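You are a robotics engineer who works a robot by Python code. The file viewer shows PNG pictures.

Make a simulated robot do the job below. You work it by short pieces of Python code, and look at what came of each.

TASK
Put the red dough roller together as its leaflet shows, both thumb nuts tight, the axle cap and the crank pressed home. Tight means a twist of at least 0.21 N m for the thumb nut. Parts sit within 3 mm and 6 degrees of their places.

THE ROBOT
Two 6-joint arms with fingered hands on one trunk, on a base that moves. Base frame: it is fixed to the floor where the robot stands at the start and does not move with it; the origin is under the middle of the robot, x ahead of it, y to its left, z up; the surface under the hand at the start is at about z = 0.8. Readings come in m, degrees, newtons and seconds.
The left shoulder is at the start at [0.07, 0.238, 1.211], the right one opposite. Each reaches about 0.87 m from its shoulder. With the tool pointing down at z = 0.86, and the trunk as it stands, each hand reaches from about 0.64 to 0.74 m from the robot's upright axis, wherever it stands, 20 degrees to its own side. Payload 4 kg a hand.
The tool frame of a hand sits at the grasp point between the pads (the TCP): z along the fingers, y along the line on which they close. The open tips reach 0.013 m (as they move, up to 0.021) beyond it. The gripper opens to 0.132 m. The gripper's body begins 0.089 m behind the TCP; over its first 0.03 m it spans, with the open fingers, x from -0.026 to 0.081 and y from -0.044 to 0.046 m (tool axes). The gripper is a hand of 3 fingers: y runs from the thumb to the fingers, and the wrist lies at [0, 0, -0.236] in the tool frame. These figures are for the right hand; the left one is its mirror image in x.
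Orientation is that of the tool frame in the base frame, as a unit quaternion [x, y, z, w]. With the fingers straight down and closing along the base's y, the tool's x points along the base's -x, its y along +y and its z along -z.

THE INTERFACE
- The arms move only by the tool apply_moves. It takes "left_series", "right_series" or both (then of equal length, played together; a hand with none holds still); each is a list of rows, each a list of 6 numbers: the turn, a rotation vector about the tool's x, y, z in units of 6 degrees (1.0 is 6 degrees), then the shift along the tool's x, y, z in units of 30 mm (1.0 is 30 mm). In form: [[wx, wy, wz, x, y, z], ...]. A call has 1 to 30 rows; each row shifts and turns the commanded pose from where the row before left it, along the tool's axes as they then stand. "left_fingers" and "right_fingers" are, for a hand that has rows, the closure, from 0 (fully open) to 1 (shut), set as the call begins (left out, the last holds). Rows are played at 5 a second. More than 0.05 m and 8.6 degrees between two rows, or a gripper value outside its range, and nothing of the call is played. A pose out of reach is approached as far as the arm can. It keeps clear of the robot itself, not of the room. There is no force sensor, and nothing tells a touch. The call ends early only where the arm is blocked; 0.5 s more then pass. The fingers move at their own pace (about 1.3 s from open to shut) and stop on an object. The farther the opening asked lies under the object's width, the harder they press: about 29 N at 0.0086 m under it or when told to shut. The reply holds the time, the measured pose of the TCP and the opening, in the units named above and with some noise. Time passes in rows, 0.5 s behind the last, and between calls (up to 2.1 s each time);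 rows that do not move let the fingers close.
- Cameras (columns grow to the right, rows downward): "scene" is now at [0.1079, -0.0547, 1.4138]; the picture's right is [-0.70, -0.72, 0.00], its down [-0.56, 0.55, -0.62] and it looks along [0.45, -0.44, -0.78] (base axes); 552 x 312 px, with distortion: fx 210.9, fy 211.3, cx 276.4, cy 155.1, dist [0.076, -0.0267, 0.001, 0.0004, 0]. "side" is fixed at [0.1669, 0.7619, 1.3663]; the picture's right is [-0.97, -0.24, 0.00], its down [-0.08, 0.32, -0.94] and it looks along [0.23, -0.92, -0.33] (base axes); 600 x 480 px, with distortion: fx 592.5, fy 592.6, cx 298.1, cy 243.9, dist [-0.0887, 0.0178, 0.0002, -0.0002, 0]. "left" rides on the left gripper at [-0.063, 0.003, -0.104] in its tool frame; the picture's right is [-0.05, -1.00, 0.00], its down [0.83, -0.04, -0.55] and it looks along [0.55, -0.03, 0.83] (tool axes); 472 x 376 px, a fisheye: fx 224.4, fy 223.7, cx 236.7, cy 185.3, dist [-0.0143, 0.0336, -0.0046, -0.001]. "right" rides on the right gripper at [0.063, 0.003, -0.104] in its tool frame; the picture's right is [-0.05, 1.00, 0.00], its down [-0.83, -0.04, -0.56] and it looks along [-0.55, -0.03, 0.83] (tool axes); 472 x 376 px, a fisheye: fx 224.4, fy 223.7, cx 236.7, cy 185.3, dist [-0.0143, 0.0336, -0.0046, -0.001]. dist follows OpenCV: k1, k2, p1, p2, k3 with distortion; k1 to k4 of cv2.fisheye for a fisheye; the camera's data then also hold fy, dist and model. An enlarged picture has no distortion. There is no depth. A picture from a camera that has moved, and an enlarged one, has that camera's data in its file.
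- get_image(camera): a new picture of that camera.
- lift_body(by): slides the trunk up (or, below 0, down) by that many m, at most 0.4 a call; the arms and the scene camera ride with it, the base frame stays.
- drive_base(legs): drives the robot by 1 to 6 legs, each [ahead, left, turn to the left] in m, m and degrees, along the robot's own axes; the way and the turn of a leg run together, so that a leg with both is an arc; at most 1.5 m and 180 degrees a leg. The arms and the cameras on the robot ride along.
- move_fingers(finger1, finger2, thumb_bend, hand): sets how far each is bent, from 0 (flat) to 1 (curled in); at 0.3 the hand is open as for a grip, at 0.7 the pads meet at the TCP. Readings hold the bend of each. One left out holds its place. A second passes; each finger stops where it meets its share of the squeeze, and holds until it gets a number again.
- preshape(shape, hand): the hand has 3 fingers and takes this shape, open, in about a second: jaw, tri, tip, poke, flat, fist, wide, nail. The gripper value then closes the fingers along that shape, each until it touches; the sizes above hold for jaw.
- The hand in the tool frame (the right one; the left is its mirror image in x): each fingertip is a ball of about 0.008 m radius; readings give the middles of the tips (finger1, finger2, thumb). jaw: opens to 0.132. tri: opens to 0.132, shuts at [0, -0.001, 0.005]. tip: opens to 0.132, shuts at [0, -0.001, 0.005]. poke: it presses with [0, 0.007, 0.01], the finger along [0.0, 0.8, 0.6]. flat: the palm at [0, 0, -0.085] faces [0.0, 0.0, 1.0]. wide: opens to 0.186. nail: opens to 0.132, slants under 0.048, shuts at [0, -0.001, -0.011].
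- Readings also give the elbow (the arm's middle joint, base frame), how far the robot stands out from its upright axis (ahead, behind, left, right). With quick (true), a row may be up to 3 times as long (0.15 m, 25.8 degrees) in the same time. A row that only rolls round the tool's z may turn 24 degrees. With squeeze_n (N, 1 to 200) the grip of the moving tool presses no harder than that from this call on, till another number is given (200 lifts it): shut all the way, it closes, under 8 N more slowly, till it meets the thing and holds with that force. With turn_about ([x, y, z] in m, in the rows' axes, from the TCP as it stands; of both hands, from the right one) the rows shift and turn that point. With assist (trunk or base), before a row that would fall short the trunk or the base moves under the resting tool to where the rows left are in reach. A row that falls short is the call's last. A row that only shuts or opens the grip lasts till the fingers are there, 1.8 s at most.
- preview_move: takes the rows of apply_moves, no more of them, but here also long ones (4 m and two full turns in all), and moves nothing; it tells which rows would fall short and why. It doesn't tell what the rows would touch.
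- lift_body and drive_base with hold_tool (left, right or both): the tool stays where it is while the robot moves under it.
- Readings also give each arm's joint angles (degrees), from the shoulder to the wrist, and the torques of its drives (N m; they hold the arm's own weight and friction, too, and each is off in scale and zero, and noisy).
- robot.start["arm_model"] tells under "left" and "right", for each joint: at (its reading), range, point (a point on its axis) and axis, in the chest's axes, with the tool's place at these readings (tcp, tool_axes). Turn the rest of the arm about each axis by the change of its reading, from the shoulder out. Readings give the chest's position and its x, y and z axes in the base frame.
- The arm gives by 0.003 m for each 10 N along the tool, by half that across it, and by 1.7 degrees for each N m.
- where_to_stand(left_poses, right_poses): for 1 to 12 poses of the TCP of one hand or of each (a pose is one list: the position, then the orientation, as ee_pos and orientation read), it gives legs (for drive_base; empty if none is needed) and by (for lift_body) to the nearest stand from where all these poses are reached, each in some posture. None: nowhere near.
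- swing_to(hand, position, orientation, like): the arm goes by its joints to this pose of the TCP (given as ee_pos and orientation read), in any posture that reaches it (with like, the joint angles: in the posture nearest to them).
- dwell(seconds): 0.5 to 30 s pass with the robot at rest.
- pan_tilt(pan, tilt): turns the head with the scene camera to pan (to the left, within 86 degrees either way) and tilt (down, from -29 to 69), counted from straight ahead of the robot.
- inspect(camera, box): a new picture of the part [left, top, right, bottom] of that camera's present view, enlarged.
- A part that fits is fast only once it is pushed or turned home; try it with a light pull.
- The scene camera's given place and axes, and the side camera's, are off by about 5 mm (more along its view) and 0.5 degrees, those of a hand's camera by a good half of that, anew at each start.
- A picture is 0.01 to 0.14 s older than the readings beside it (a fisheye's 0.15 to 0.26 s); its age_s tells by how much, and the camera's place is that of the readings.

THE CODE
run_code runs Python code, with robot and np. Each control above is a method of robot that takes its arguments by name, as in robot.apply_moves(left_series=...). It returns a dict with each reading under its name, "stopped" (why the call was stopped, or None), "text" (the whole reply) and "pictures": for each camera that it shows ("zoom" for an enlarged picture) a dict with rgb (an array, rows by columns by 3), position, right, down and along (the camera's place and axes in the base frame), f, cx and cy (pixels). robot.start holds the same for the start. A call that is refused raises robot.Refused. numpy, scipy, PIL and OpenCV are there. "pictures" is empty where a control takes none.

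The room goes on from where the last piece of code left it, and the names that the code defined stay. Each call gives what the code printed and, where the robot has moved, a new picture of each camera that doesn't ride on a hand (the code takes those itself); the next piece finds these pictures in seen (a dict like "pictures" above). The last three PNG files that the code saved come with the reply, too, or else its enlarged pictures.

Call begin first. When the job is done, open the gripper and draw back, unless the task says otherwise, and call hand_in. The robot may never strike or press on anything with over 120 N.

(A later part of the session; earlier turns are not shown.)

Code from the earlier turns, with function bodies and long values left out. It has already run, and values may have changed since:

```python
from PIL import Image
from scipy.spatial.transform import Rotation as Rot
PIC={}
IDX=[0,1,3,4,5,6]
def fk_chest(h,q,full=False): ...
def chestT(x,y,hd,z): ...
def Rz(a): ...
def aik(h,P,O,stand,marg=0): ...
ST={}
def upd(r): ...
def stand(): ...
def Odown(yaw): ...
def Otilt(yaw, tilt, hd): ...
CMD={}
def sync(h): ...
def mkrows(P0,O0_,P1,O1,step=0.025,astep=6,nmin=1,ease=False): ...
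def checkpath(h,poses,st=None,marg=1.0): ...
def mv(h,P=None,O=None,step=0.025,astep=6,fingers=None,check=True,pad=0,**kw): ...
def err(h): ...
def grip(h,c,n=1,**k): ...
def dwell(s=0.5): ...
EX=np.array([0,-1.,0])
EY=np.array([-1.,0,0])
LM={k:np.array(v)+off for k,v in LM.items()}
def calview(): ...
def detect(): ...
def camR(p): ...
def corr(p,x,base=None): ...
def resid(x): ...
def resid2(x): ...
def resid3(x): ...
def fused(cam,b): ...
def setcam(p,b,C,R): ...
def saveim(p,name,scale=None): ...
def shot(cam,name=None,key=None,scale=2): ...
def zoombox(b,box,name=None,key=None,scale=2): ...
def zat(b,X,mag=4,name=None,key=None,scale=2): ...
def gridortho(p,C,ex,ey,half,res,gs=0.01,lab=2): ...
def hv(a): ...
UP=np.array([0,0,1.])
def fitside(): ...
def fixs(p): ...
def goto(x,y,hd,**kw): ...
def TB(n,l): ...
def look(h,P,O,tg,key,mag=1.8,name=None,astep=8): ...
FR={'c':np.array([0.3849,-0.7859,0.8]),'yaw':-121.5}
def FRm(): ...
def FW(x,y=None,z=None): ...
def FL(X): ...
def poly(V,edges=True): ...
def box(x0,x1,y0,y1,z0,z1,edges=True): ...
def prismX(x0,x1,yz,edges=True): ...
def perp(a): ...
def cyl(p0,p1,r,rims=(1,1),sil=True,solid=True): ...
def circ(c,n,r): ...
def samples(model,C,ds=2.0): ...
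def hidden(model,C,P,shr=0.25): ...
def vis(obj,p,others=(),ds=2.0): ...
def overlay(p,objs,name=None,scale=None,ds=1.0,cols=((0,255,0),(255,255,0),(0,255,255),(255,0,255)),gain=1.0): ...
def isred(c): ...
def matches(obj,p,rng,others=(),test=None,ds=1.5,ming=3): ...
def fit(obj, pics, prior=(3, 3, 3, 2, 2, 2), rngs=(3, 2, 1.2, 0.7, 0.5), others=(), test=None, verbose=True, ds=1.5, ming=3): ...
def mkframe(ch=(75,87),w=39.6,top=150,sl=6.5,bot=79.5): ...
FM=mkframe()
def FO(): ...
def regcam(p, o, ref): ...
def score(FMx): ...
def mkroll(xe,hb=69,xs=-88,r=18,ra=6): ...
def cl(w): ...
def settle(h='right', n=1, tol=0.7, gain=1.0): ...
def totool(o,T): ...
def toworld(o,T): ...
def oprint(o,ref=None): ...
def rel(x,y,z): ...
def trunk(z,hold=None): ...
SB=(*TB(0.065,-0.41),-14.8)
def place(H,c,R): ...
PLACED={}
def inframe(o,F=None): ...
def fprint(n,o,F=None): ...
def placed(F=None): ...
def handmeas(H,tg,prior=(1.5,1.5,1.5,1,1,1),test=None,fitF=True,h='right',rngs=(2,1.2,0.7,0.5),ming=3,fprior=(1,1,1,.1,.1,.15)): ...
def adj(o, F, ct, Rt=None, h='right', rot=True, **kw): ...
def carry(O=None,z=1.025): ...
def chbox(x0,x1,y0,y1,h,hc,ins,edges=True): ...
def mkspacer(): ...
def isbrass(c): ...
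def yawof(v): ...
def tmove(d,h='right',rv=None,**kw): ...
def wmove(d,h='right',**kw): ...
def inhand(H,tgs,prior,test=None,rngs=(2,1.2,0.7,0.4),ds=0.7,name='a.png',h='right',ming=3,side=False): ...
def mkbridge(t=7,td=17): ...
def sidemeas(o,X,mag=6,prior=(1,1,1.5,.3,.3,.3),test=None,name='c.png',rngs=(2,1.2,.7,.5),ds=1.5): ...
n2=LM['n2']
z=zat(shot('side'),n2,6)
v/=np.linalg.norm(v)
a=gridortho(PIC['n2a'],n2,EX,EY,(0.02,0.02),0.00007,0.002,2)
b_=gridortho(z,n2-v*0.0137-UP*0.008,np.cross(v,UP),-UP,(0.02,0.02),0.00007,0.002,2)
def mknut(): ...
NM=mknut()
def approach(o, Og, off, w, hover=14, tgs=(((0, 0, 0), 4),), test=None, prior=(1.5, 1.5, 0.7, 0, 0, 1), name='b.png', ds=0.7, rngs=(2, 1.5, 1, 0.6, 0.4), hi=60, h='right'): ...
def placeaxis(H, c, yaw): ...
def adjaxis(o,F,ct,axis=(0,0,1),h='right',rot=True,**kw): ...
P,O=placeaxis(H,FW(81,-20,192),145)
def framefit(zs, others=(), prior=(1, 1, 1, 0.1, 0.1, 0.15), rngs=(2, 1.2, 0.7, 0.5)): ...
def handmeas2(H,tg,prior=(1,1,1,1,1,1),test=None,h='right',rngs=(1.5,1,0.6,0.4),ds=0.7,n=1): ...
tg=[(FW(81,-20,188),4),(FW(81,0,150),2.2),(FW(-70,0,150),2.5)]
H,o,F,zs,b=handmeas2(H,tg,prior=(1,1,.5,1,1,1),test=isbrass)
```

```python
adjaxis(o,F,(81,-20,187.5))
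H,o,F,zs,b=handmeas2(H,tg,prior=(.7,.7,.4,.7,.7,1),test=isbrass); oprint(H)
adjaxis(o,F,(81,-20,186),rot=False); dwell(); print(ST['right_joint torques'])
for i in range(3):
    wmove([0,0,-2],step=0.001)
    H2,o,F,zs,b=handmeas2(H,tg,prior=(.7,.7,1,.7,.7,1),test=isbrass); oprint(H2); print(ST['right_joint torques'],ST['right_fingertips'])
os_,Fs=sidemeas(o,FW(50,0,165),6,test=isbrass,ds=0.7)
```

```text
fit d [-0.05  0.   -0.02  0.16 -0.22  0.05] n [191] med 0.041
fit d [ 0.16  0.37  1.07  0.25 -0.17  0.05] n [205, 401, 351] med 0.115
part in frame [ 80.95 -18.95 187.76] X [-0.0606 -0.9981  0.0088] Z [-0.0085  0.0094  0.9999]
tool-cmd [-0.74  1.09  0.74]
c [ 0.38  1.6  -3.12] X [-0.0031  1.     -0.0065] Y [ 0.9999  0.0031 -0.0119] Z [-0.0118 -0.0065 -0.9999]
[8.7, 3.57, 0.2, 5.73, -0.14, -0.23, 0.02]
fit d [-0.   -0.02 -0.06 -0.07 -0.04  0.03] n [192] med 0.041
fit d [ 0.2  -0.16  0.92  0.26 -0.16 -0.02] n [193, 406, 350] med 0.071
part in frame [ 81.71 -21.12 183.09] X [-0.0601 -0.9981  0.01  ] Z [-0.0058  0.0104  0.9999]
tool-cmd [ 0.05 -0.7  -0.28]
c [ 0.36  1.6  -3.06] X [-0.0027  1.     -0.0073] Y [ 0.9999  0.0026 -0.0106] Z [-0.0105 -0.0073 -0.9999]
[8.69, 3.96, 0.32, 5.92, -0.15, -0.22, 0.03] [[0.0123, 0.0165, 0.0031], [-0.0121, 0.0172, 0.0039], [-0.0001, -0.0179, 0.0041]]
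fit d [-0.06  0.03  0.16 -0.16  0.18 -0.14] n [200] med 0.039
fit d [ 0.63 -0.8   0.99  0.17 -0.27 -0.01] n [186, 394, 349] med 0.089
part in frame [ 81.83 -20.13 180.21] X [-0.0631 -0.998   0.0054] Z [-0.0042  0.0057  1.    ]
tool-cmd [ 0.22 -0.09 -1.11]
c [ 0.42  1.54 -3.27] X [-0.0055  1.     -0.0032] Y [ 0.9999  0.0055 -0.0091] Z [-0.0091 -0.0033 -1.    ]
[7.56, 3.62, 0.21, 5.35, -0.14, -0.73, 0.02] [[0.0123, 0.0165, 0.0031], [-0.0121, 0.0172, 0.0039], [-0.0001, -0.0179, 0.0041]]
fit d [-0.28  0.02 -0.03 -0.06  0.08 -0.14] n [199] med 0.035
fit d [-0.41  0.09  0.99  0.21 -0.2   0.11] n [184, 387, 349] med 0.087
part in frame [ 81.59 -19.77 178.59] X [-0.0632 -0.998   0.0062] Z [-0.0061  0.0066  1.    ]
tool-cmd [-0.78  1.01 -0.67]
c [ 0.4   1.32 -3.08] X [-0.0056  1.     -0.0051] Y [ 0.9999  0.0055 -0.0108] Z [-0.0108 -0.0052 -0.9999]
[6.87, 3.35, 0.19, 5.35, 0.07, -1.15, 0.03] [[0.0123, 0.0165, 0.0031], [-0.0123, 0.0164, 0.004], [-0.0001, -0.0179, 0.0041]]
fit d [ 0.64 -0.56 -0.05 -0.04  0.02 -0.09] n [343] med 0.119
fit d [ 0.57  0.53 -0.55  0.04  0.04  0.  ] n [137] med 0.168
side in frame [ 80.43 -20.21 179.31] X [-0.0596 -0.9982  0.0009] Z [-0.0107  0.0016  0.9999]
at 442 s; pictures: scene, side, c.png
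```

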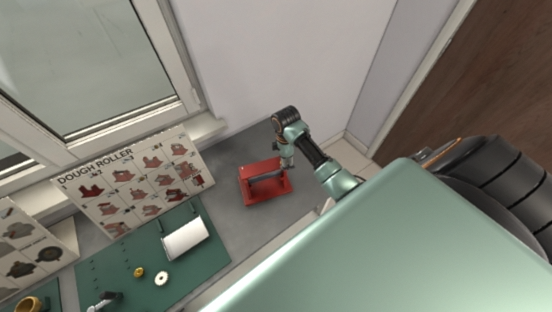

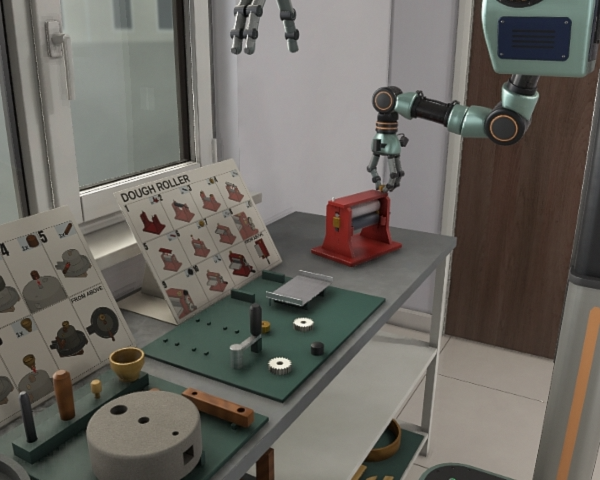

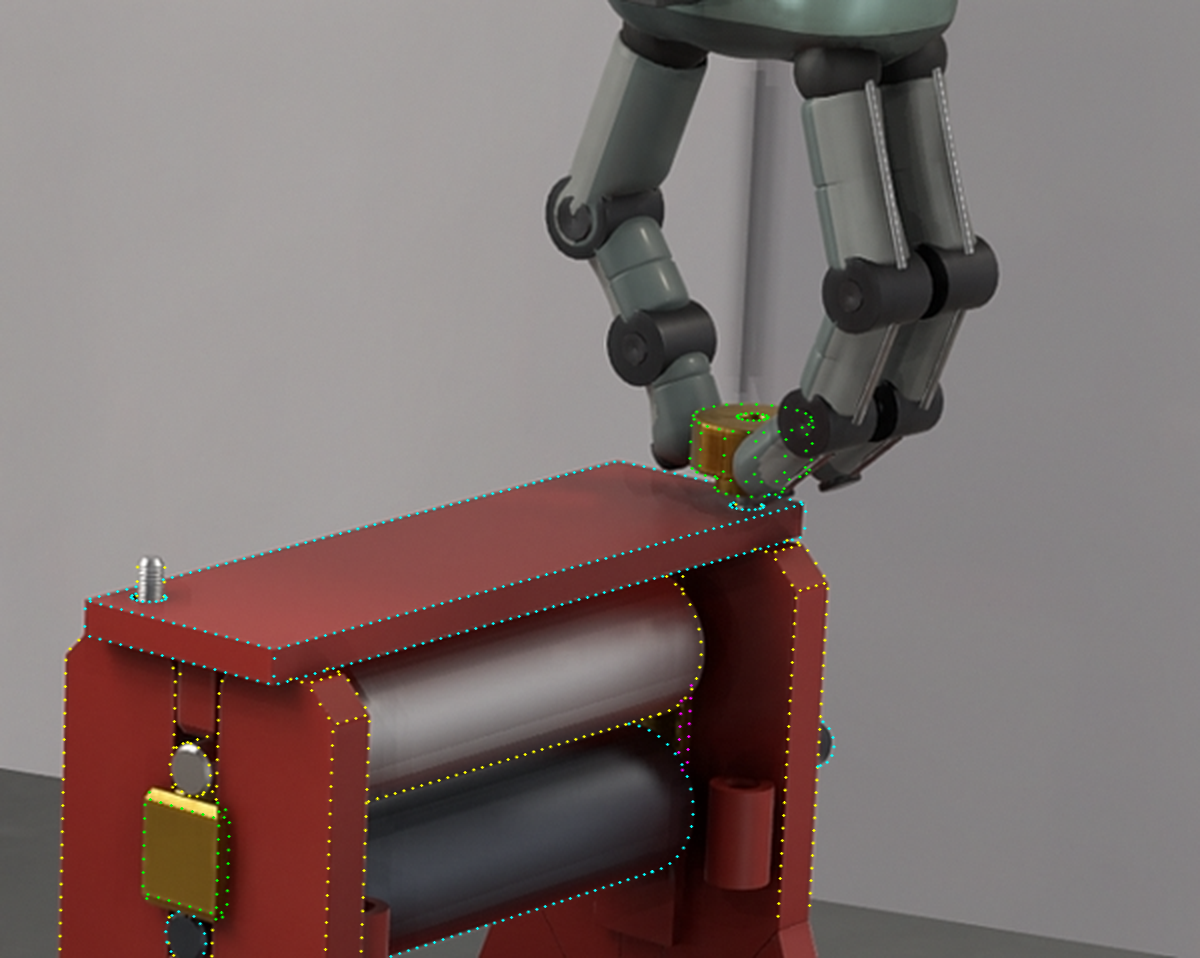

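```python
def jac(h):
    q=np.array(ST[h+'_joint angles']); P,O=fk_chest(h,q); c,Rc=chestT(*stand()); J=[]
    for i in IDX:
        d=np.zeros(7); d[i]=0.01; P2,O2=fk_chest(h,q+d)
        J.append(np.r_[Rc@(P2-P),Rc@Rot.from_matrix(O2@O.T).as_rotvec()]/np.radians(0.01))
    return np.array(J)
def tq(h='right',n=3):
    T=[]
    for i in range(n): dwell(0.5); T.append(ST[h+'_joint torques'])
    return np.mean(T,0)
def force(t,t0,h='right'):
    # force (frame axes) on the tool from the room, assuming it acts at the TCP
    J=jac(h)[:5,:3]; w=1/np.array([0.4,0.4,0.25,0.06,0.06]); d=(np.array(t)-t0)[IDX][:5]
    return (np.linalg.lstsq(J*w[:,None],-d*w,rcond=None)[0]@FRm()).round(1)
t0=np.array([8.7,3.75,0.25,5.8,-0.145,-0.225,0.025])
for i in range(3): dwell(); print(ST['right_joint torques'])
f=force(tq(),t0); print(f)
wmove(list(FRm()@np.r_[f[:2]*0.15,0])); t=tq(); print(t,force(t,t0))
for i in range(2):
    wmove([0,0,-1],step=0.001); t=tq(); print(t,force(t,t0))
H2,o,F,zs,b=handmeas2(H,tg,prior=(.7,.7,1,.7,.7,1),test=isbrass); oprint(H2)
os_,Fs=sidemeas(o,FW(50,0,165),6,test=isbrass,ds=0.7)
```

```text
[6.81, 3.25, 0.17, 5.27, 0.07, -1.17, 0.03]
[6.99, 3.19, 0.19, 5.29, 0.04, -1.17, 0.01]
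[6.96, 3.21, 0.27, 5.17, 0.02, -1.17, 0.02]
[-0.4  4.1 -0.5]
[ 7.6367  3.29    0.21    5.34   -0.0867 -0.6833  0.0267] [-0.3  1.9  0.3]
[ 6.6967  3.8467  0.2467  4.6    -0.3367 -0.8     0.02  ] [-1.5  2.1  2.2]
[ 6.7167  3.95    0.32    4.6167 -0.3367 -0.8067  0.01  ] [-1.5  2.1  2.1]
fit d [ 0.17 -0.51 -0.84  0.77 -0.52  0.72] n [211] med 0.09
fit d [-0.49  0.08  0.97  0.19 -0.18  0.06] n [182, 393, 344] med 0.096
part in frame [ 81.19 -19.87 177.59] X [-0.0481 -0.9987  0.0176] Z [-0.0193  0.0185  0.9996]
tool-cmd [-0.63  0.69  1.11]
c [-0.11  1.77 -2.27] X [ 0.0093  0.9998 -0.0159] Y [ 0.9996 -0.0097 -0.0252] Z [-0.0254 -0.0156 -0.9996]
fit d [ 0.64 -0.58 -0.07 -0.05  0.03 -0.1 ] n [339] med 0.119
fit d [0.46 0.64 0.58 0.07 0.09 0.02] n [135] med 0.159
side in frame [ 80.05 -20.24 179.46] X [-0.045  -0.9989  0.0115] Z [-0.0244  0.0126  0.9996]
at 451 s; pictures: scene, side, c.png
```

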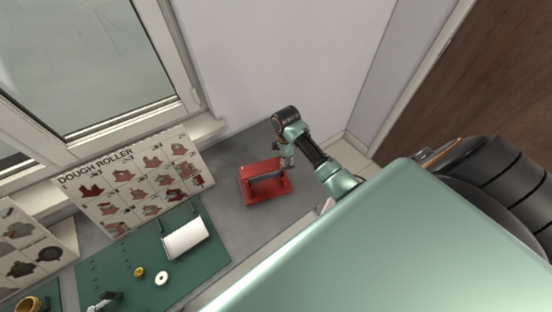

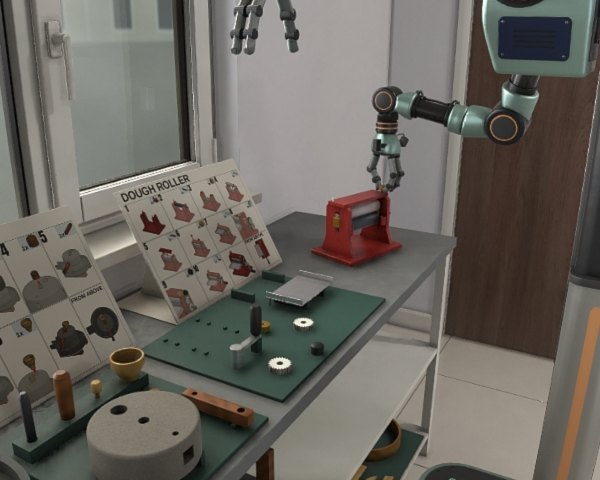

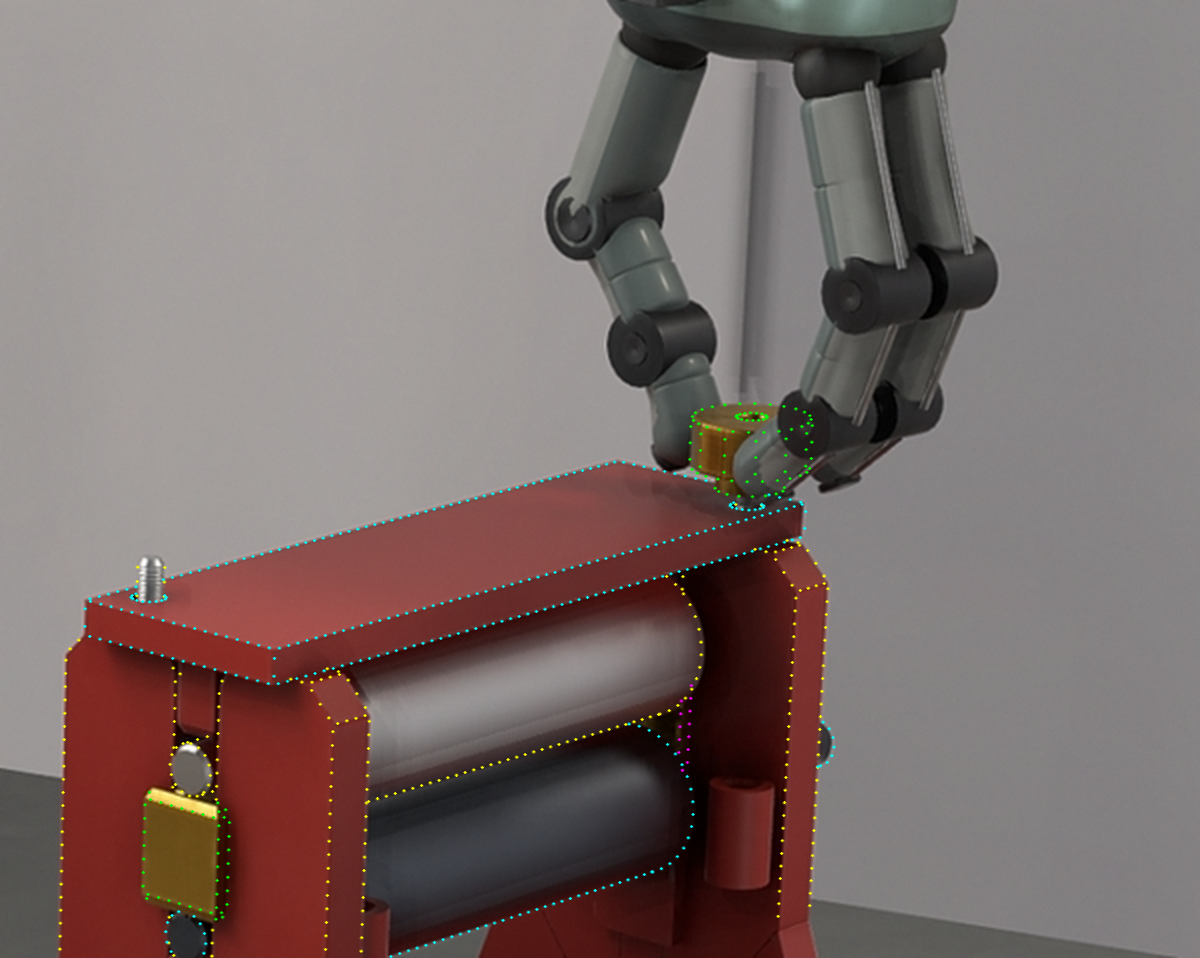

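```python
def twist(deg,dz,ctool,h='right',axis=None,astep=7.5):
    # turn clockwise seen along the axis (default straight down) about the tool point ctool (mm), advancing dz mm
    P,O=CMD[h]; ax=-UP if axis is None else np.array(axis,float); C=P+O@np.array(ctool,float)*1e-3
    n=max(1,int(np.ceil(abs(deg)/astep))); rows=[]; poses=[]; Pk,Ok=P,O
    for k in range(1,n+1):
        R=Rot.from_rotvec(ax*np.radians(deg)*k/n).as_matrix(); Pn=C+R@(P-C)+ax*dz*1e-3*k/n; On=R@O
        rows+=mkrows(Pk,Ok,Pn,On,0.05,8.5)[0]; poses.append((Pn,On)); Pk,Ok=Pn,On
    ok,info=checkpath(h,poses)
    if not ok: raise RuntimeError(str(info))
    for i in range(0,len(rows),30):
        r=upd(robot.apply_moves(**{h+'_series':rows[i:i+30]}))
        if r.get('stopped'): sync(h); raise RuntimeError('stopped')
    CMD[h]=(Pk,Ok)
def nutinhand(H):
    b=shot('right'); o=toworld(H,b['tool']); z=zat(b,o[1],4)
    o=fit(o,[z],prior=(.7,.7,.5,.7,.7,6),test=isbrass,rngs=(1.5,1,.6,.4),ds=0.7,verbose=False); Hn=totool(o,b['tool'])
    return Hn,o,z
H=(H2[0],np.array([0.0003,0.0015,-0.003]),H[2])
for i in range(4):
    twist(30,0.15,(0.3,1.5,0)); t=tq(n=2); Hn,o,z=nutinhand(H)
    print(t,force(t,t0),'slip',np.degrees(np.arctan2(Hn[2][0,0],Hn[2][1,0])).round(1),(Hn[1]*1e3).round(1),FL(o[1]).round(1),err('right')[1])
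os_,Fs=sidemeas(o,FW(50,0,165),6,test=isbrass,ds=0.7)
```

```text
[ 6.445  2.505  0.245  4.635  0.165 -0.86   0.055] [0.6 2.9 2.4] slip 0.3 [ 0.1  1.7 -2.9] [ 80.3 -20.3 179.6] [-0.17  0.14  0.53]
[ 6.595  1.34   0.21   4.44   0.455 -0.715  0.055] [2.  2.7 3.5] slip 0.7 [ 0.   1.9 -2.7] [ 81.2 -20.4 178. ] [ 0.04 -0.09  0.06]
[ 6.785  2.67   0.265  4.475  0.04  -0.51   0.035] [0.5 1.4 3.7] slip 0.1 [ 0.3  2.1 -3.5] [ 80.5 -20.1 180.2] [ 0.02  0.08 -0.03]
[ 7.175  2.135  0.33   4.77   0.225 -0.25   0.04 ] [1.6 0.6 3.8] slip 0.6 [ 0.2  2.1 -3.4] [ 80.7 -19.7 179.1] [0.2  0.03 0.06]
fit d [ 0.59 -0.59 -0.09 -0.05  0.04 -0.09] n [344] med 0.115
fit d [-1.07  0.55 -0.3   0.24 -0.08  0.07] n [160] med 0.163
side in frame [ 80.58 -20.14 178.97] X [-0.8426  0.5384  0.0065] Z [0.0109 0.0049 0.9999]
at 460 s; pictures: scene, side, c.png
```

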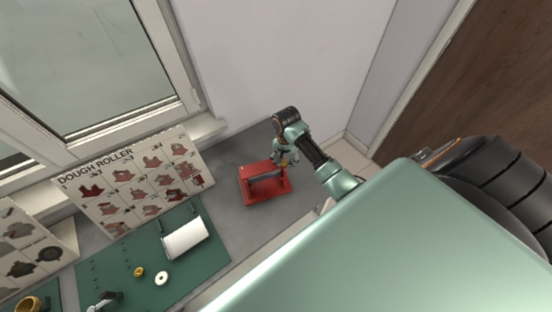

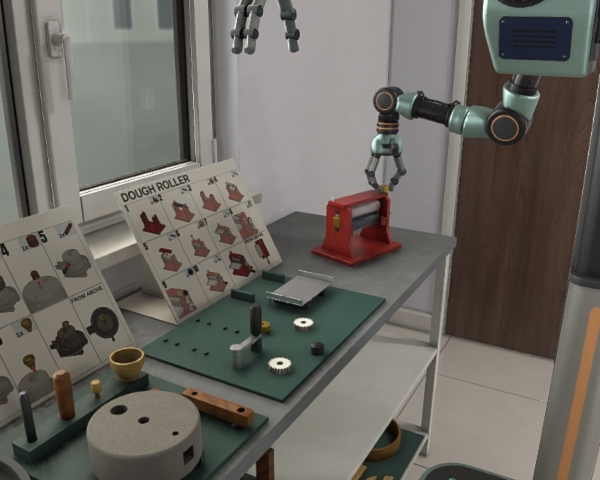

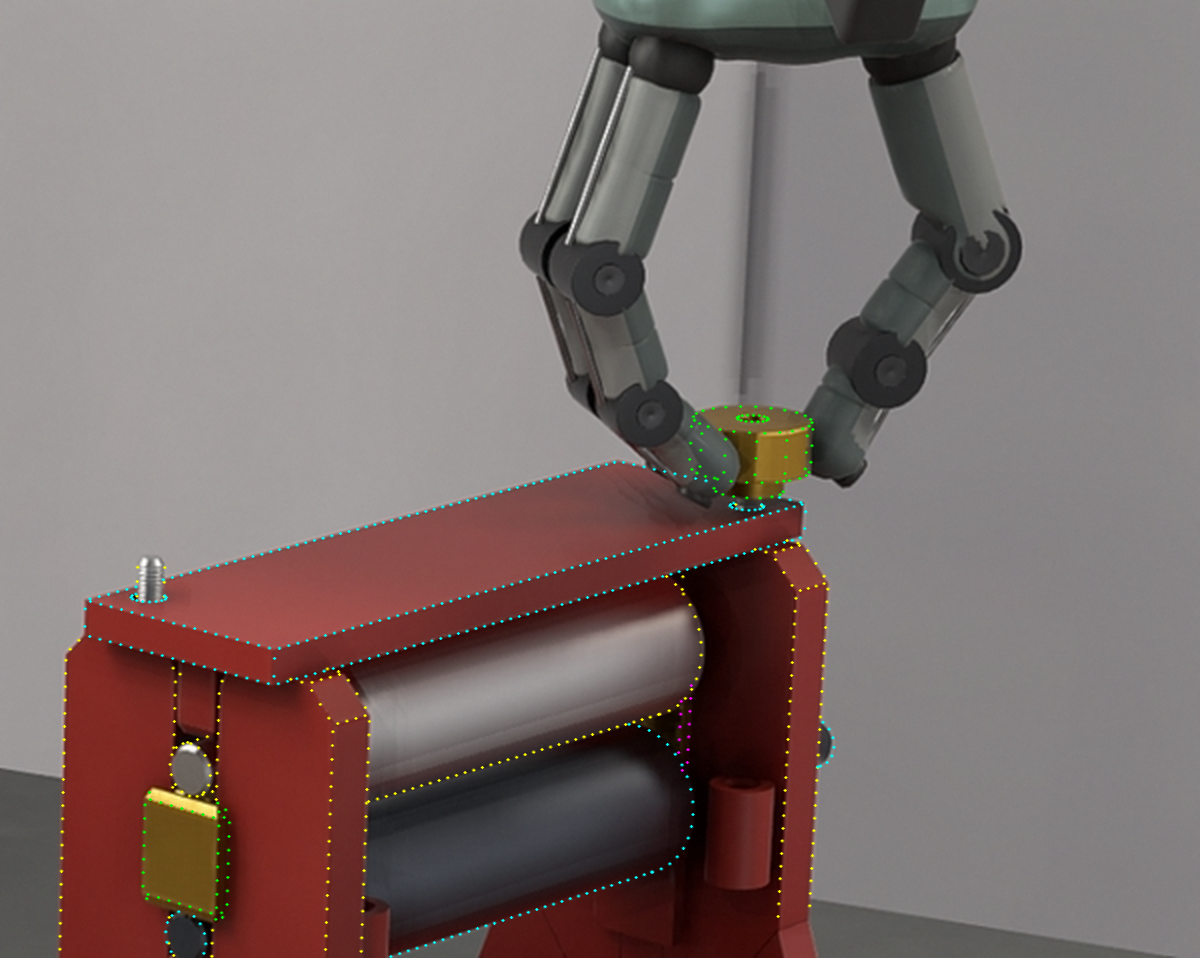

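```python
def nutside(o,name=None):
    z=zat(shot('side'),o[1],6); Fs=fit(FO(),[z],prior=(1,1,1,.1,.1,.2),others=placed()+[o],test=isred,verbose=False)
    c,R=inframe(o); sx=np.sign(c[0]); yaw=np.arctan2(R[1,0],R[0,0])
    o0=(NM,Fs[1]+Fs[2]@np.array([81*sx,-20*sx,c[2]])*1e-3,Fs[2]@Rz(yaw))
    o1=fit(o0,[z],prior=(.15,.15,2,0,0,2),others=[Fs]+placed(Fs),test=isbrass,rngs=(2,1.2,.7,.5),ds=0.7,verbose=False)
    if name: overlay(z,[o1,Fs]+placed(Fs),name,ds=2)
    return inframe(o1,Fs)[0].round(2),(FL(Fs[1])).round(2),round(yawof(Fs[2][:,0]),2)
for i in range(4):
    twist(48,0.15,(0.2,1.9,0)); t=tq(n=2); Hn,o,z=nutinhand(H)
    print(t,force(t,t0),'slip',np.degrees(np.arctan2(Hn[2][0,0],Hn[2][1,0])).round(1),(Hn[1]*1e3).round(1),nutside(o,'c.png'),ST['right_joint angles'][6])
```

```text
[ 7.03   2.7    0.26   4.67   0.02  -0.575  0.035] [0.3 1.6 2.8] slip 1.5 [ 0.4  2.1 -3.5] (array([ 80.99, -19.98, 178.61]), array([ 0.57, -0.57,  0.05]), np.float64(-121.72)) 8.4
[ 6.635  2.495  0.155  4.49   0.005 -0.665  0.025] [0.2 2.  3.2] slip 1.0 [-0.   2.2 -2.3] (array([ 81.04, -20.05, 178.55]), array([ 0.52, -0.59,  0.05]), np.float64(-121.72)) 56.2
[ 6.855  2.605  0.3    4.545  0.01  -0.545  0.02 ] [0.4 1.5 3.3] slip -0.5 [ 0.3  1.9 -3. ] (array([ 80.9 , -19.87, 178.47]), array([ 0.68, -0.45, -0.02]), np.float64(-121.73)) 104.3
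[ 7.31   3.07   0.25   5.36   0.005 -0.52   0.03 ] [0.3 1.4 1.3] slip 0.5 [ 0.5  1.9 -3.5] (array([ 81.05, -20.07, 178.35]), array([ 0.55, -0.59,  0.07]), np.float64(-121.71)) 152.3
at 471 s; pictures: scene, side, c.png
```

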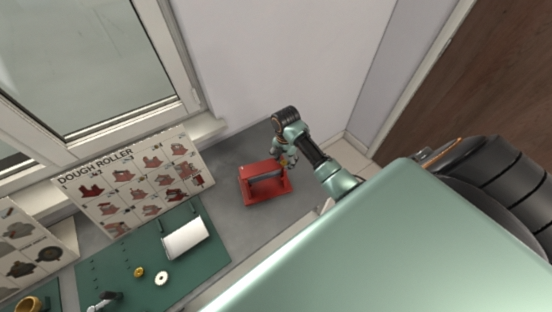

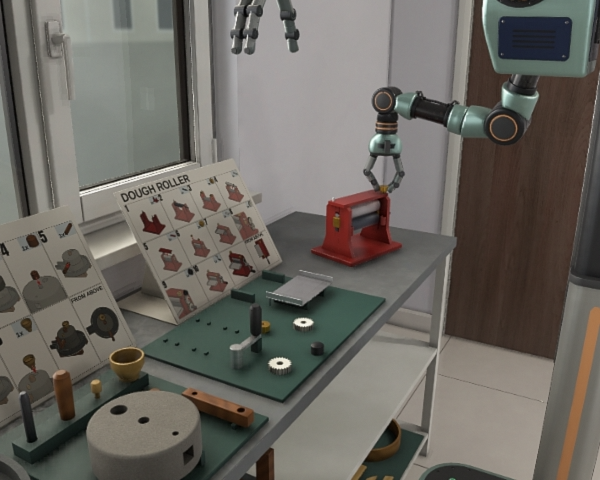

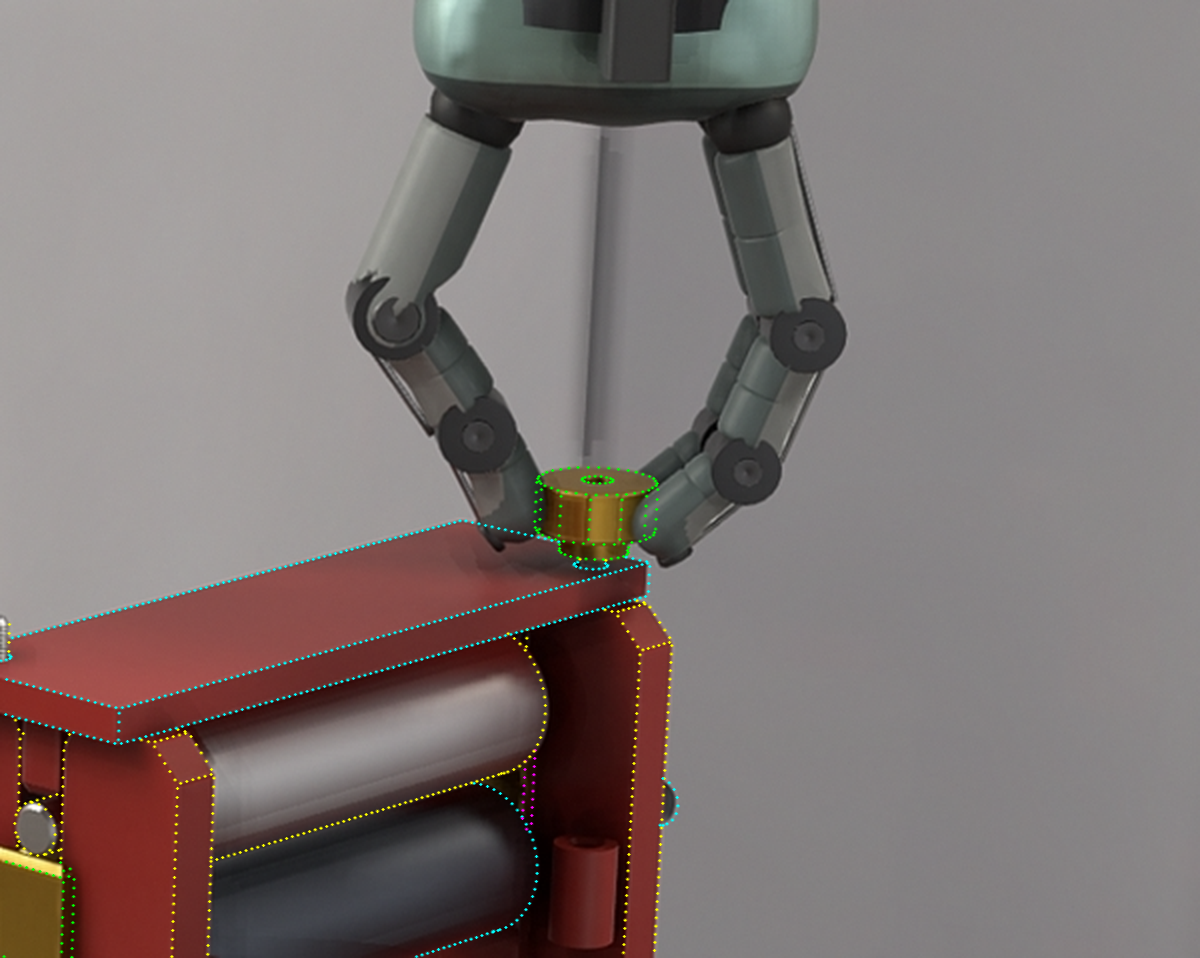

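```python
NOFF=np.array([0.1,1.9,-1.5])
def nutlook(o):
    dwell(0.5); b=shot('right'); z=zat(b,o[1],4)
    o1=fit(o,[z],prior=(1,1,.5,.1,.1,8),test=isbrass,rngs=(2,1.2,.7,.4),ds=0.7,verbose=False)
    return o1,totool(o1,b['tool']),z
def flatang(Hn): return (np.degrees(np.arctan2(Hn[2][0,0],Hn[2][1,0]))+15)%30-15
def regrip(o,ztop,back,sq,up=0):
    grip('right',cl(0.042),2)
    if up: wmove([0,0,up])
    twist(-back,0,NOFF*[1,1,0],astep=8.4)
    c,R=inframe(o); sx=np.sign(c[0]); o=(NM,FW(81*sx,-20*sx,ztop),FRm()@Rz(np.arctan2(R[1,0],R[0,0])))
    o,Hn,z=nutlook(o); d=Hn[1]*1e3-NOFF; a=flatang(Hn)
    print('regrip d',d.round(1),'ang',round(a,1)); assert np.abs(d).max()<3.5
    tmove(d*[1,1,0.6])
    if abs(a)>2: twist(-a,0,NOFF*[1,1,0])
    t0=tq(n=2)
    grip('right',1.0,2,squeeze_n=sq); dwell(0.5)
    Hn=(NM,NOFF*1e-3,Hn[2]@Rz(np.radians(a if abs(a)>2 else 0)).T)
    Hn=(NM,NOFF*1e-3,np.array([[0,1,0],[1,0,0],[0,0,-1.]]))
    Hn,o,z=nutinhand(Hn); print(' held',(Hn[1]*1e3).round(1),round(flatang(Hn),1),ST['right_gripper_width'])
    return Hn,o,t0
def rundown(H,t0,seg,n,lim=0.12):
    a0=flatang(H)
    for i in range(n):
        if ST['right_joint angles'][6]+seg>166: break
        twist(seg,seg/360*1.0,H[1]*1e3*[1,1,0]); t=tq(n=1); Hn,o,z=nutinhand(H); sl=flatang(Hn)-a0
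        print(' tq7 %.2f'%(t[6]-t0[6]),force(t,t0),'slip %.1f'%sl,(Hn[1]*1e3).round(1),'q7',ST['right_joint angles'][6])
        if t[6]-t0[6]>lim or abs(sl)>4: return Hn,o,True
    return Hn,o,False
zt=178.3
for k in range(2):
    H,o,t0=regrip(o,zt,300,12,up=1.5 if k==0 else 0)
    H,o,done=rundown(H,t0,60,5); ns=nutside(o,'c.png'); zt=ns[0][2]; print(ns)
    if done: break
```

```text
regrip d [-0.1 -0.7 -0.3] ang 1.3
 held [-0.2  1.7 -2. ] 1.1 0.0222
 tq7 -0.03 [ 0.   0.4 -0.3] slip 0.5 [-0.   1.6 -2.5] q7 -87.3
 tq7 -0.03 [-1.2 -1.9 -0.6] slip 0.7 [ 0.2  1.6 -2.3] q7 -27.4
 tq7 0.00 [-2.   1.5 -0.6] slip 0.9 [ 0.3  1.4 -2.4] q7 32.6
 tq7 0.01 [-2.7 -0.1 -0. ] slip 1.4 [-0.   0.7 -1.5] q7 92.7
 tq7 -0.04 [-0.9  1.3 -0.5] slip 1.2 [ 0.1  1.2 -1.9] q7 152.5
(array([ 81.06, -20.08, 177.4 ]), array([ 0.53, -0.63,  0.08]), np.float64(-121.7))
regrip d [-1.6 -0.2  1.2] ang 2.9
 held [ 0.2  2.1 -1.5] -0.3 0.0206
 tq7 -0.07 [ 0.2  0.7 -0.4] slip 0.8 [ 0.3  2.3 -1.9] q7 -90.3
 tq7 -0.04 [-0.4  0.6 -0.4] slip 1.0 [ 0.3  2.4 -1.6] q7 -30.3
 tq7 -0.04 [-0.5  1.  -0.3] slip 1.1 [ 0.4  2.3 -1.7] q7 29.8
 tq7 -0.03 [-0.4  1.9 -0.6] slip 2.9 [ 0.1  2.  -0.7] q7 89.7
 tq7 -0.04 [-0.4  0.1 -1.9] slip 1.6 [ 0.3  2.1 -1.5] q7 149.7
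(array([ 81.01, -20.02, 176.57]), array([ 0.54, -0.6 ,  0.1 ]), np.float64(-121.71))
at 524 s; pictures: scene, side, c.png
```

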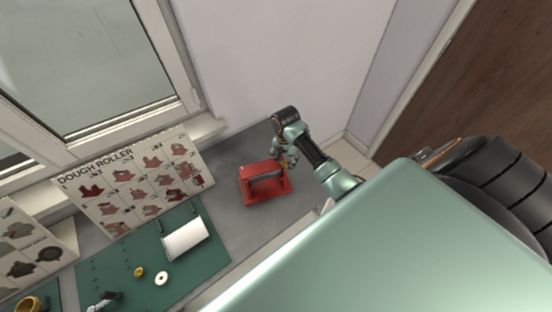

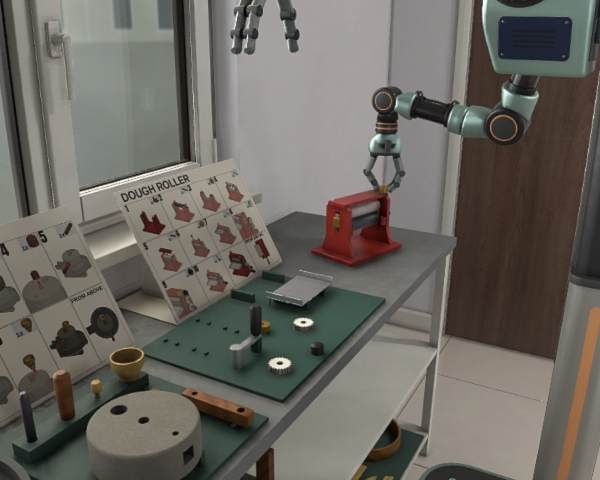

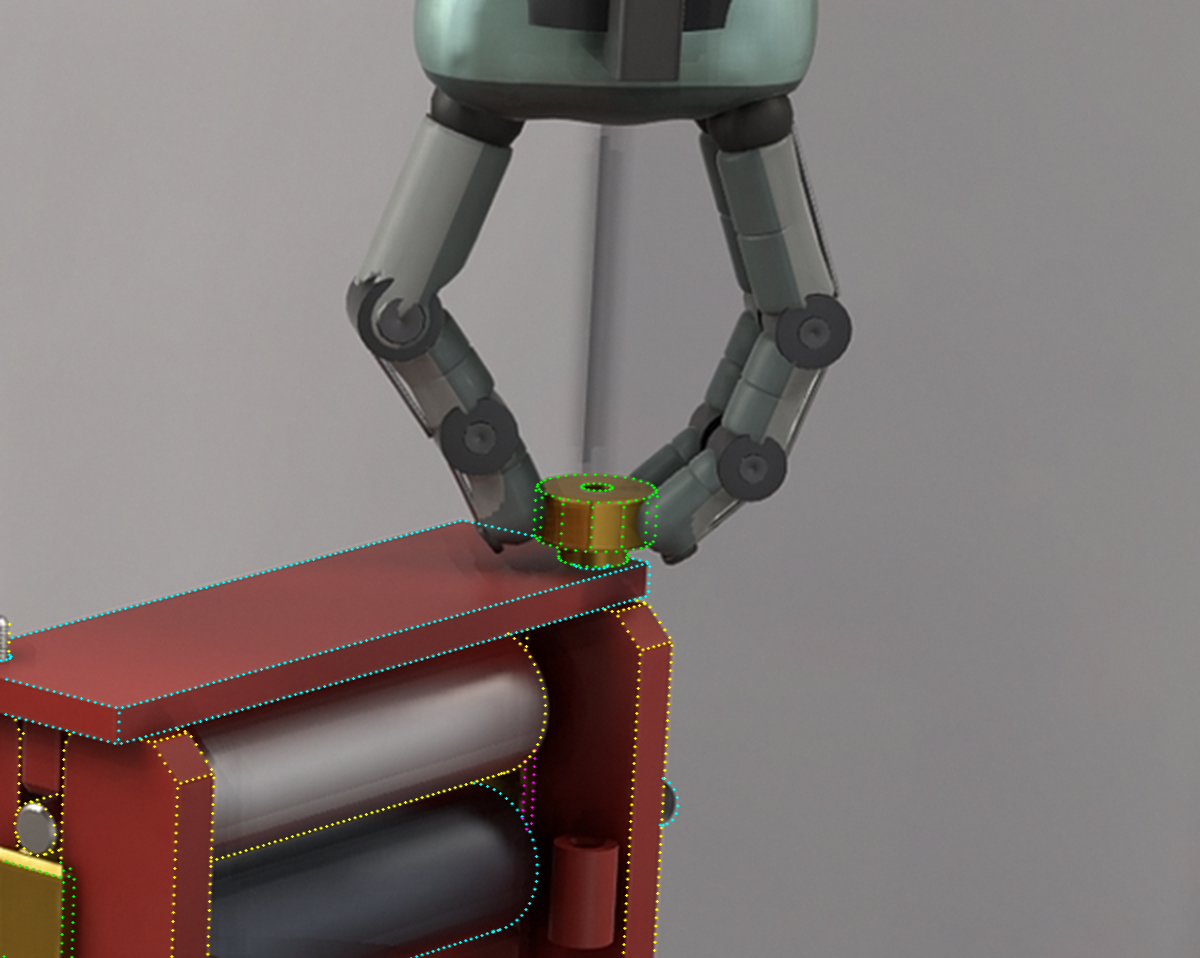

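```python
def rundown(H,t0,seg,n,lim=0.13):
    a0=flatang(H); aprev=a0
    for i in range(n):
        if ST['right_joint angles'][6]+seg>166: break
        twist(seg,seg/360*1.0,H[1]*1e3*[1,1,0]); t=tq(n=1); Hn,o,z=nutinhand(H); sl=flatang(Hn)-a0
        print(' tq7 %.2f (%.2f)'%(t[6]-t0[6],t[6]),force(t,t0),'slip %.1f'%sl,(Hn[1]*1e3).round(1),'q7',ST['right_joint angles'][6])
        if abs(t[6]-t0[6])>lim or abs(sl)>5: return Hn,o,True
    return Hn,o,False
for k in range(3):
    H,o,t0=regrip(o,zt,300,14)
    H,o,done=rundown(H,t0,20,15); ns=nutside(o,'c.png'); zt=ns[0][2]; print(ns)
    if done: break
```

```text
regrip d [ 0.7 -0.8  1.7] ang 1.5
 held [ 0.3  1.5 -2.2] 1.5 0.0188
 tq7 0.00 (0.03) [-2.9 -0.5 -3.3] slip 0.6 [ 0.1  2.1 -1.6] q7 -130.0
 tq7 0.00 (0.03) [-1.5 -1.8 -2.8] slip 0.5 [ 0.2  2.2 -1.3] q7 -110.4
 tq7 0.03 (0.06) [-1.4 -2.7 -0.8] slip -0.1 [ 0.7  2.  -2.2] q7 -89.9
 tq7 0.03 (0.06) [-1.5 -2.  -1.7] slip 0.0 [ 0.7  2.  -2.1] q7 -70.2
 tq7 0.01 (0.04) [-2.4  0.9 -0.8] slip 0.3 [ 0.4  2.  -2. ] q7 -50.0
 tq7 -0.01 (0.02) [-0.5  0.2 -0.2] slip 0.3 [ 0.6  1.9 -2.1] q7 -30.0
 tq7 -0.02 (0.01) [-0.9 -1.3 -0.3] slip 0.2 [ 0.7  1.7 -2.2] q7 -10.1
 tq7 -0.02 (0.01) [-1.1 -1.9 -0.5] slip -0.6 [ 0.7  1.5 -2.2] q7 9.7
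 tq7 0.00 (0.03) [-1.9 -1.6 -1.3] slip 0.5 [ 0.7  1.4 -2. ] q7 30.0
 tq7 0.03 (0.06) [-1.9 -1.8 -3.8] slip 1.1 [ 0.3  1.3 -1.1] q7 50.1
 tq7 -0.03 (0.00) [-1.2 -2.  -1.6] slip 0.9 [ 0.2  1.3 -1.1] q7 69.7
 tq7 -0.03 (0.00) [-1.2 -2.4 -0.9] slip 1.7 [ 0.   1.1 -1. ] q7 90.0
 tq7 -0.03 (0.00) [-1.3 -2.  -1.6] slip 0.1 [ 0.2  1.2 -1.7] q7 110.0
 tq7 -0.05 (-0.02) [-1.  -2.2 -3.6] slip 0.8 [ 0.3  1.4 -2. ] q7 130.1
 tq7 0.01 (0.04) [-1.1 -2.9 -2.1] slip 0.9 [ 0.2  1.6 -2.1] q7 150.0
(array([ 81.03, -20.04, 175.74]), array([ 0.53, -0.55, -0.05]), np.float64(-121.69))
regrip d [-1.1  0.8  0.2] ang 2.6
 held [ 0.4  1.7 -2. ] 0.2 0.0186
 tq7 -0.02 (0.02) [ 0.   1.1 -1.5] slip 1.3 [ 0.3  1.5 -1.6] q7 -132.4
 tq7 -0.03 (0.01) [ 1.8  1.9 -2.4] slip 1.4 [ 0.2  1.1 -1.2] q7 -112.5
 tq7 -0.04 (0.00) [ 0.1  0.7 -1. ] slip 1.2 [ 0.4  1.3 -1.7] q7 -92.7
 tq7 -0.00 (0.04) [-0.5  0.4 -3. ] slip 1.3 [ 0.4  1.6 -1.6] q7 -72.5
 tq7 -0.03 (0.01) [-0.6  0.4 -3.4] slip 1.5 [ 0.4  1.7 -1.7] q7 -52.3
 tq7 -0.01 (0.03) [-1.4 -1.7 -4.1] slip 1.5 [ 0.7  1.9 -1.5] q7 -32.4
 tq7 -0.03 (0.01) [ 0.7 -0.8 -5.7] slip 1.3 [ 0.6  1.7 -1.5] q7 -12.4
 tq7 -0.03 (0.01) [ 1.4 -0.9 -3.4] slip 0.4 [ 0.4  1.8 -1.6] q7 7.6
 tq7 -0.02 (0.02) [-0.6  0.1 -4.1] slip 1.4 [ 0.5  1.8 -1.5] q7 27.5
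 tq7 -0.03 (0.01) [-0.6  0.5 -5.5] slip 1.9 [ 0.4  1.8 -0.8] q7 47.7
 tq7 -0.06 (-0.01) [-0.6  0.5 -5.1] slip 3.9 [ 0.2  1.8 -0.4] q7 67.7
 tq7 -0.00 (0.04) [-0.7  0.9 -3.6] slip 3.1 [ 0.2  1.6 -0.5] q7 87.6
 tq7 -0.01 (0.03) [-0.3  1.1 -3.4] slip 1.8 [ 0.2  1.5 -0.9] q7 107.7
 tq7 0.01 (0.06) [-0.6  1.3 -3.1] slip 3.2 [ 0.5  1.6 -1.5] q7 127.6
 tq7 0.06 (0.10) [-1.2 -0.7 -5.8] slip 4.8 [ 0.2  1.7 -1.5] q7 147.6
(array([ 80.98, -19.97, 175.  ]), array([ 0.54, -0.61,  0.11]), np.float64(-121.72))
regrip d [-0.2 -0.3  1.3] ang 5.9
 held [-0.2  1.7 -2. ] -0.1 0.0195
 tq7 0.11 (0.15) [-0.4 -1.8 -0.4] slip 5.9 [-0.1  2.1 -1.9] q7 -138.6
(array([ 80.97, -19.96, 175.  ]), array([ 0.54, -0.54, -0.08]), np.float64(-121.69))
at 612 s; pictures: scene, side, c.png
```

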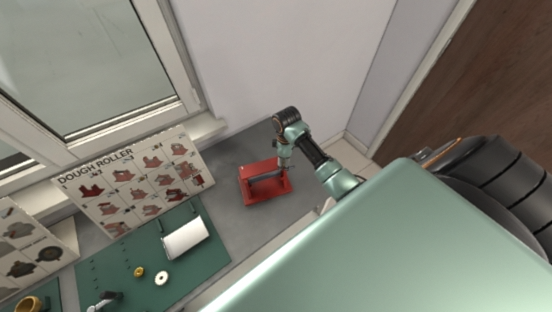

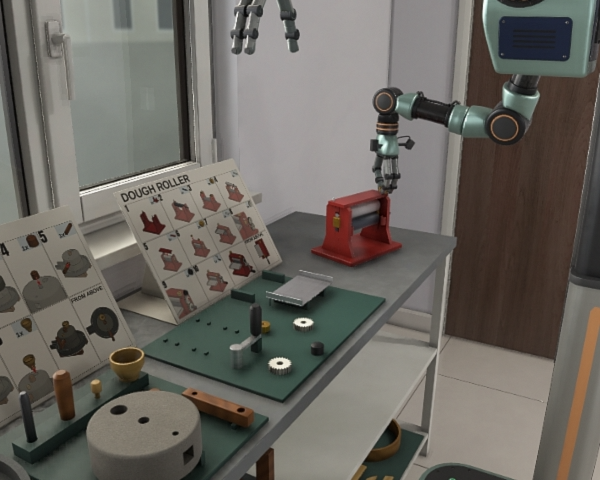

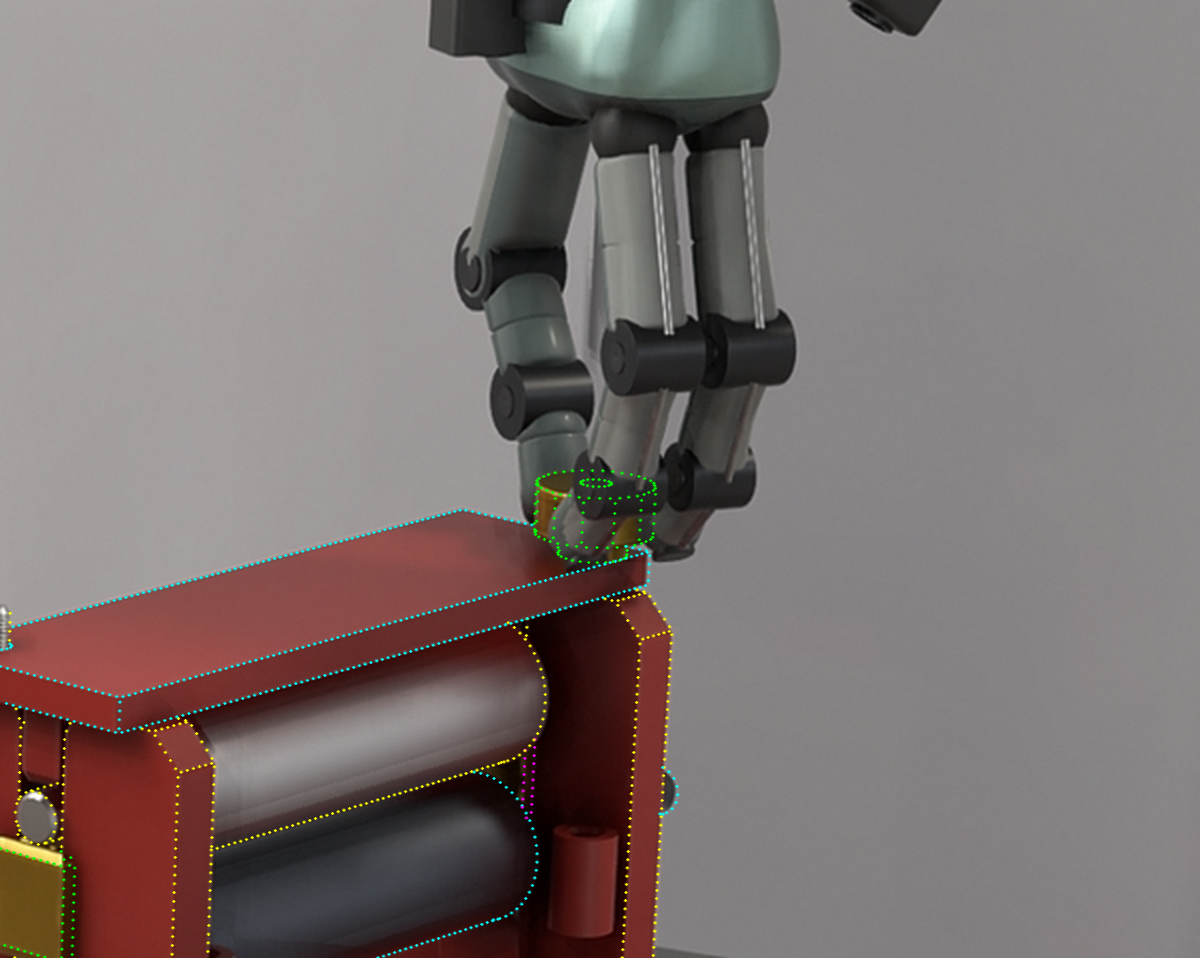

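```python
def nutang(o): 
    c,R=inframe(o); return np.degrees(np.arctan2(R[1,0],R[0,0]))
H,o,t0=regrip(o,175.0,0.01,200)
print(t0,ST['right_fingertips'])
def tighten(H,o,n,seg=8,goal=0.40):
    a=nutang(o); tot=0
    for i in range(n):
        twist(seg,0,H[1]*1e3*[1,1,0]); t=tq(n=3); H,o,z=nutinhand(H)
        an=nutang(o); da=-((an-a+15)%30-15); tot+=da; a=an
        print(' tq7 %.3f'%t[6],force(t,t0),'slip %.1f'%flatang(H),'nut turned %.1f (%.1f)'%(da,tot),(H[1]*1e3).round(1),'w',ST['right_gripper_width'],'q7',ST['right_joint angles'][6],'err',err('right')[1][2])
        if t[6]>goal or abs(flatang(H))>12: break
    return H,o,z
H,o,z=tighten(H,o,12); overlay(z,[o],'a.png',ds=1); print(nutside(o,'c.png'))
```

```text
regrip d [-0.5  0.7  0.3] ang 6.9
 held [-0.   2.  -2.4] 0.2 0.02
[ 8.405  3.71   0.195  5.61  -0.14  -0.205  0.04 ] [[0.0119, 0.0171, 0.0051], [-0.0127, 0.0168, 0.0044], [-0.0001, -0.0169, 0.0026]]
 tq7 0.210 [ 2.1 -0.7 -2.4] slip 3.6 nut turned 4.2 (4.2) [ 0.2  2.  -2.3] w 0.0197 q7 -137.5 err -0.59
 tq7 0.230 [ 2.2 -0.2 -0.2] slip 4.5 nut turned 7.1 (11.2) [ 0.1  2.  -2.3] w 0.0197 q7 -129.4 err -0.54
 tq7 0.260 [ 1.8 -0.7 -2.8] slip 5.6 nut turned 6.7 (17.9) [ 0.   1.9 -2. ] w 0.0199 q7 -121.5 err -0.34
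 tq7 0.290 [ 2.1 -1.2 -2.4] slip 6.6 nut turned 7.0 (25.0) [ 0.   1.8 -1.9] w 0.0199 q7 -113.5 err -0.42
 tq7 0.313 [ 2.3 -0.9 -3.1] slip 7.3 nut turned 7.3 (32.3) [ 0.1  1.8 -1.8] w 0.0199 q7 -105.6 err -0.45
 tq7 0.337 [ 2.3 -0.7 -3. ] slip 9.1 nut turned 6.1 (38.4) [ 0.2  1.8 -1.8] w 0.0199 q7 -97.6 err -0.36
 tq7 0.367 [ 2.2 -1.  -2.7] slip 9.7 nut turned 7.2 (45.6) [ 0.1  1.8 -1.6] w 0.0199 q7 -89.7 err -0.07
 tq7 0.400 [ 2.3 -0.9 -2.8] slip 10.6 nut turned 7.3 (52.9) [ 0.4  1.8 -2.5] w 0.0199 q7 -81.5 err -0.32
(array([ 80.97, -19.96, 175.16]), array([ 0.5 , -0.52, -0.11]), np.float64(-121.7))
at 636 s; pictures: scene, side, a.png, c.png
```

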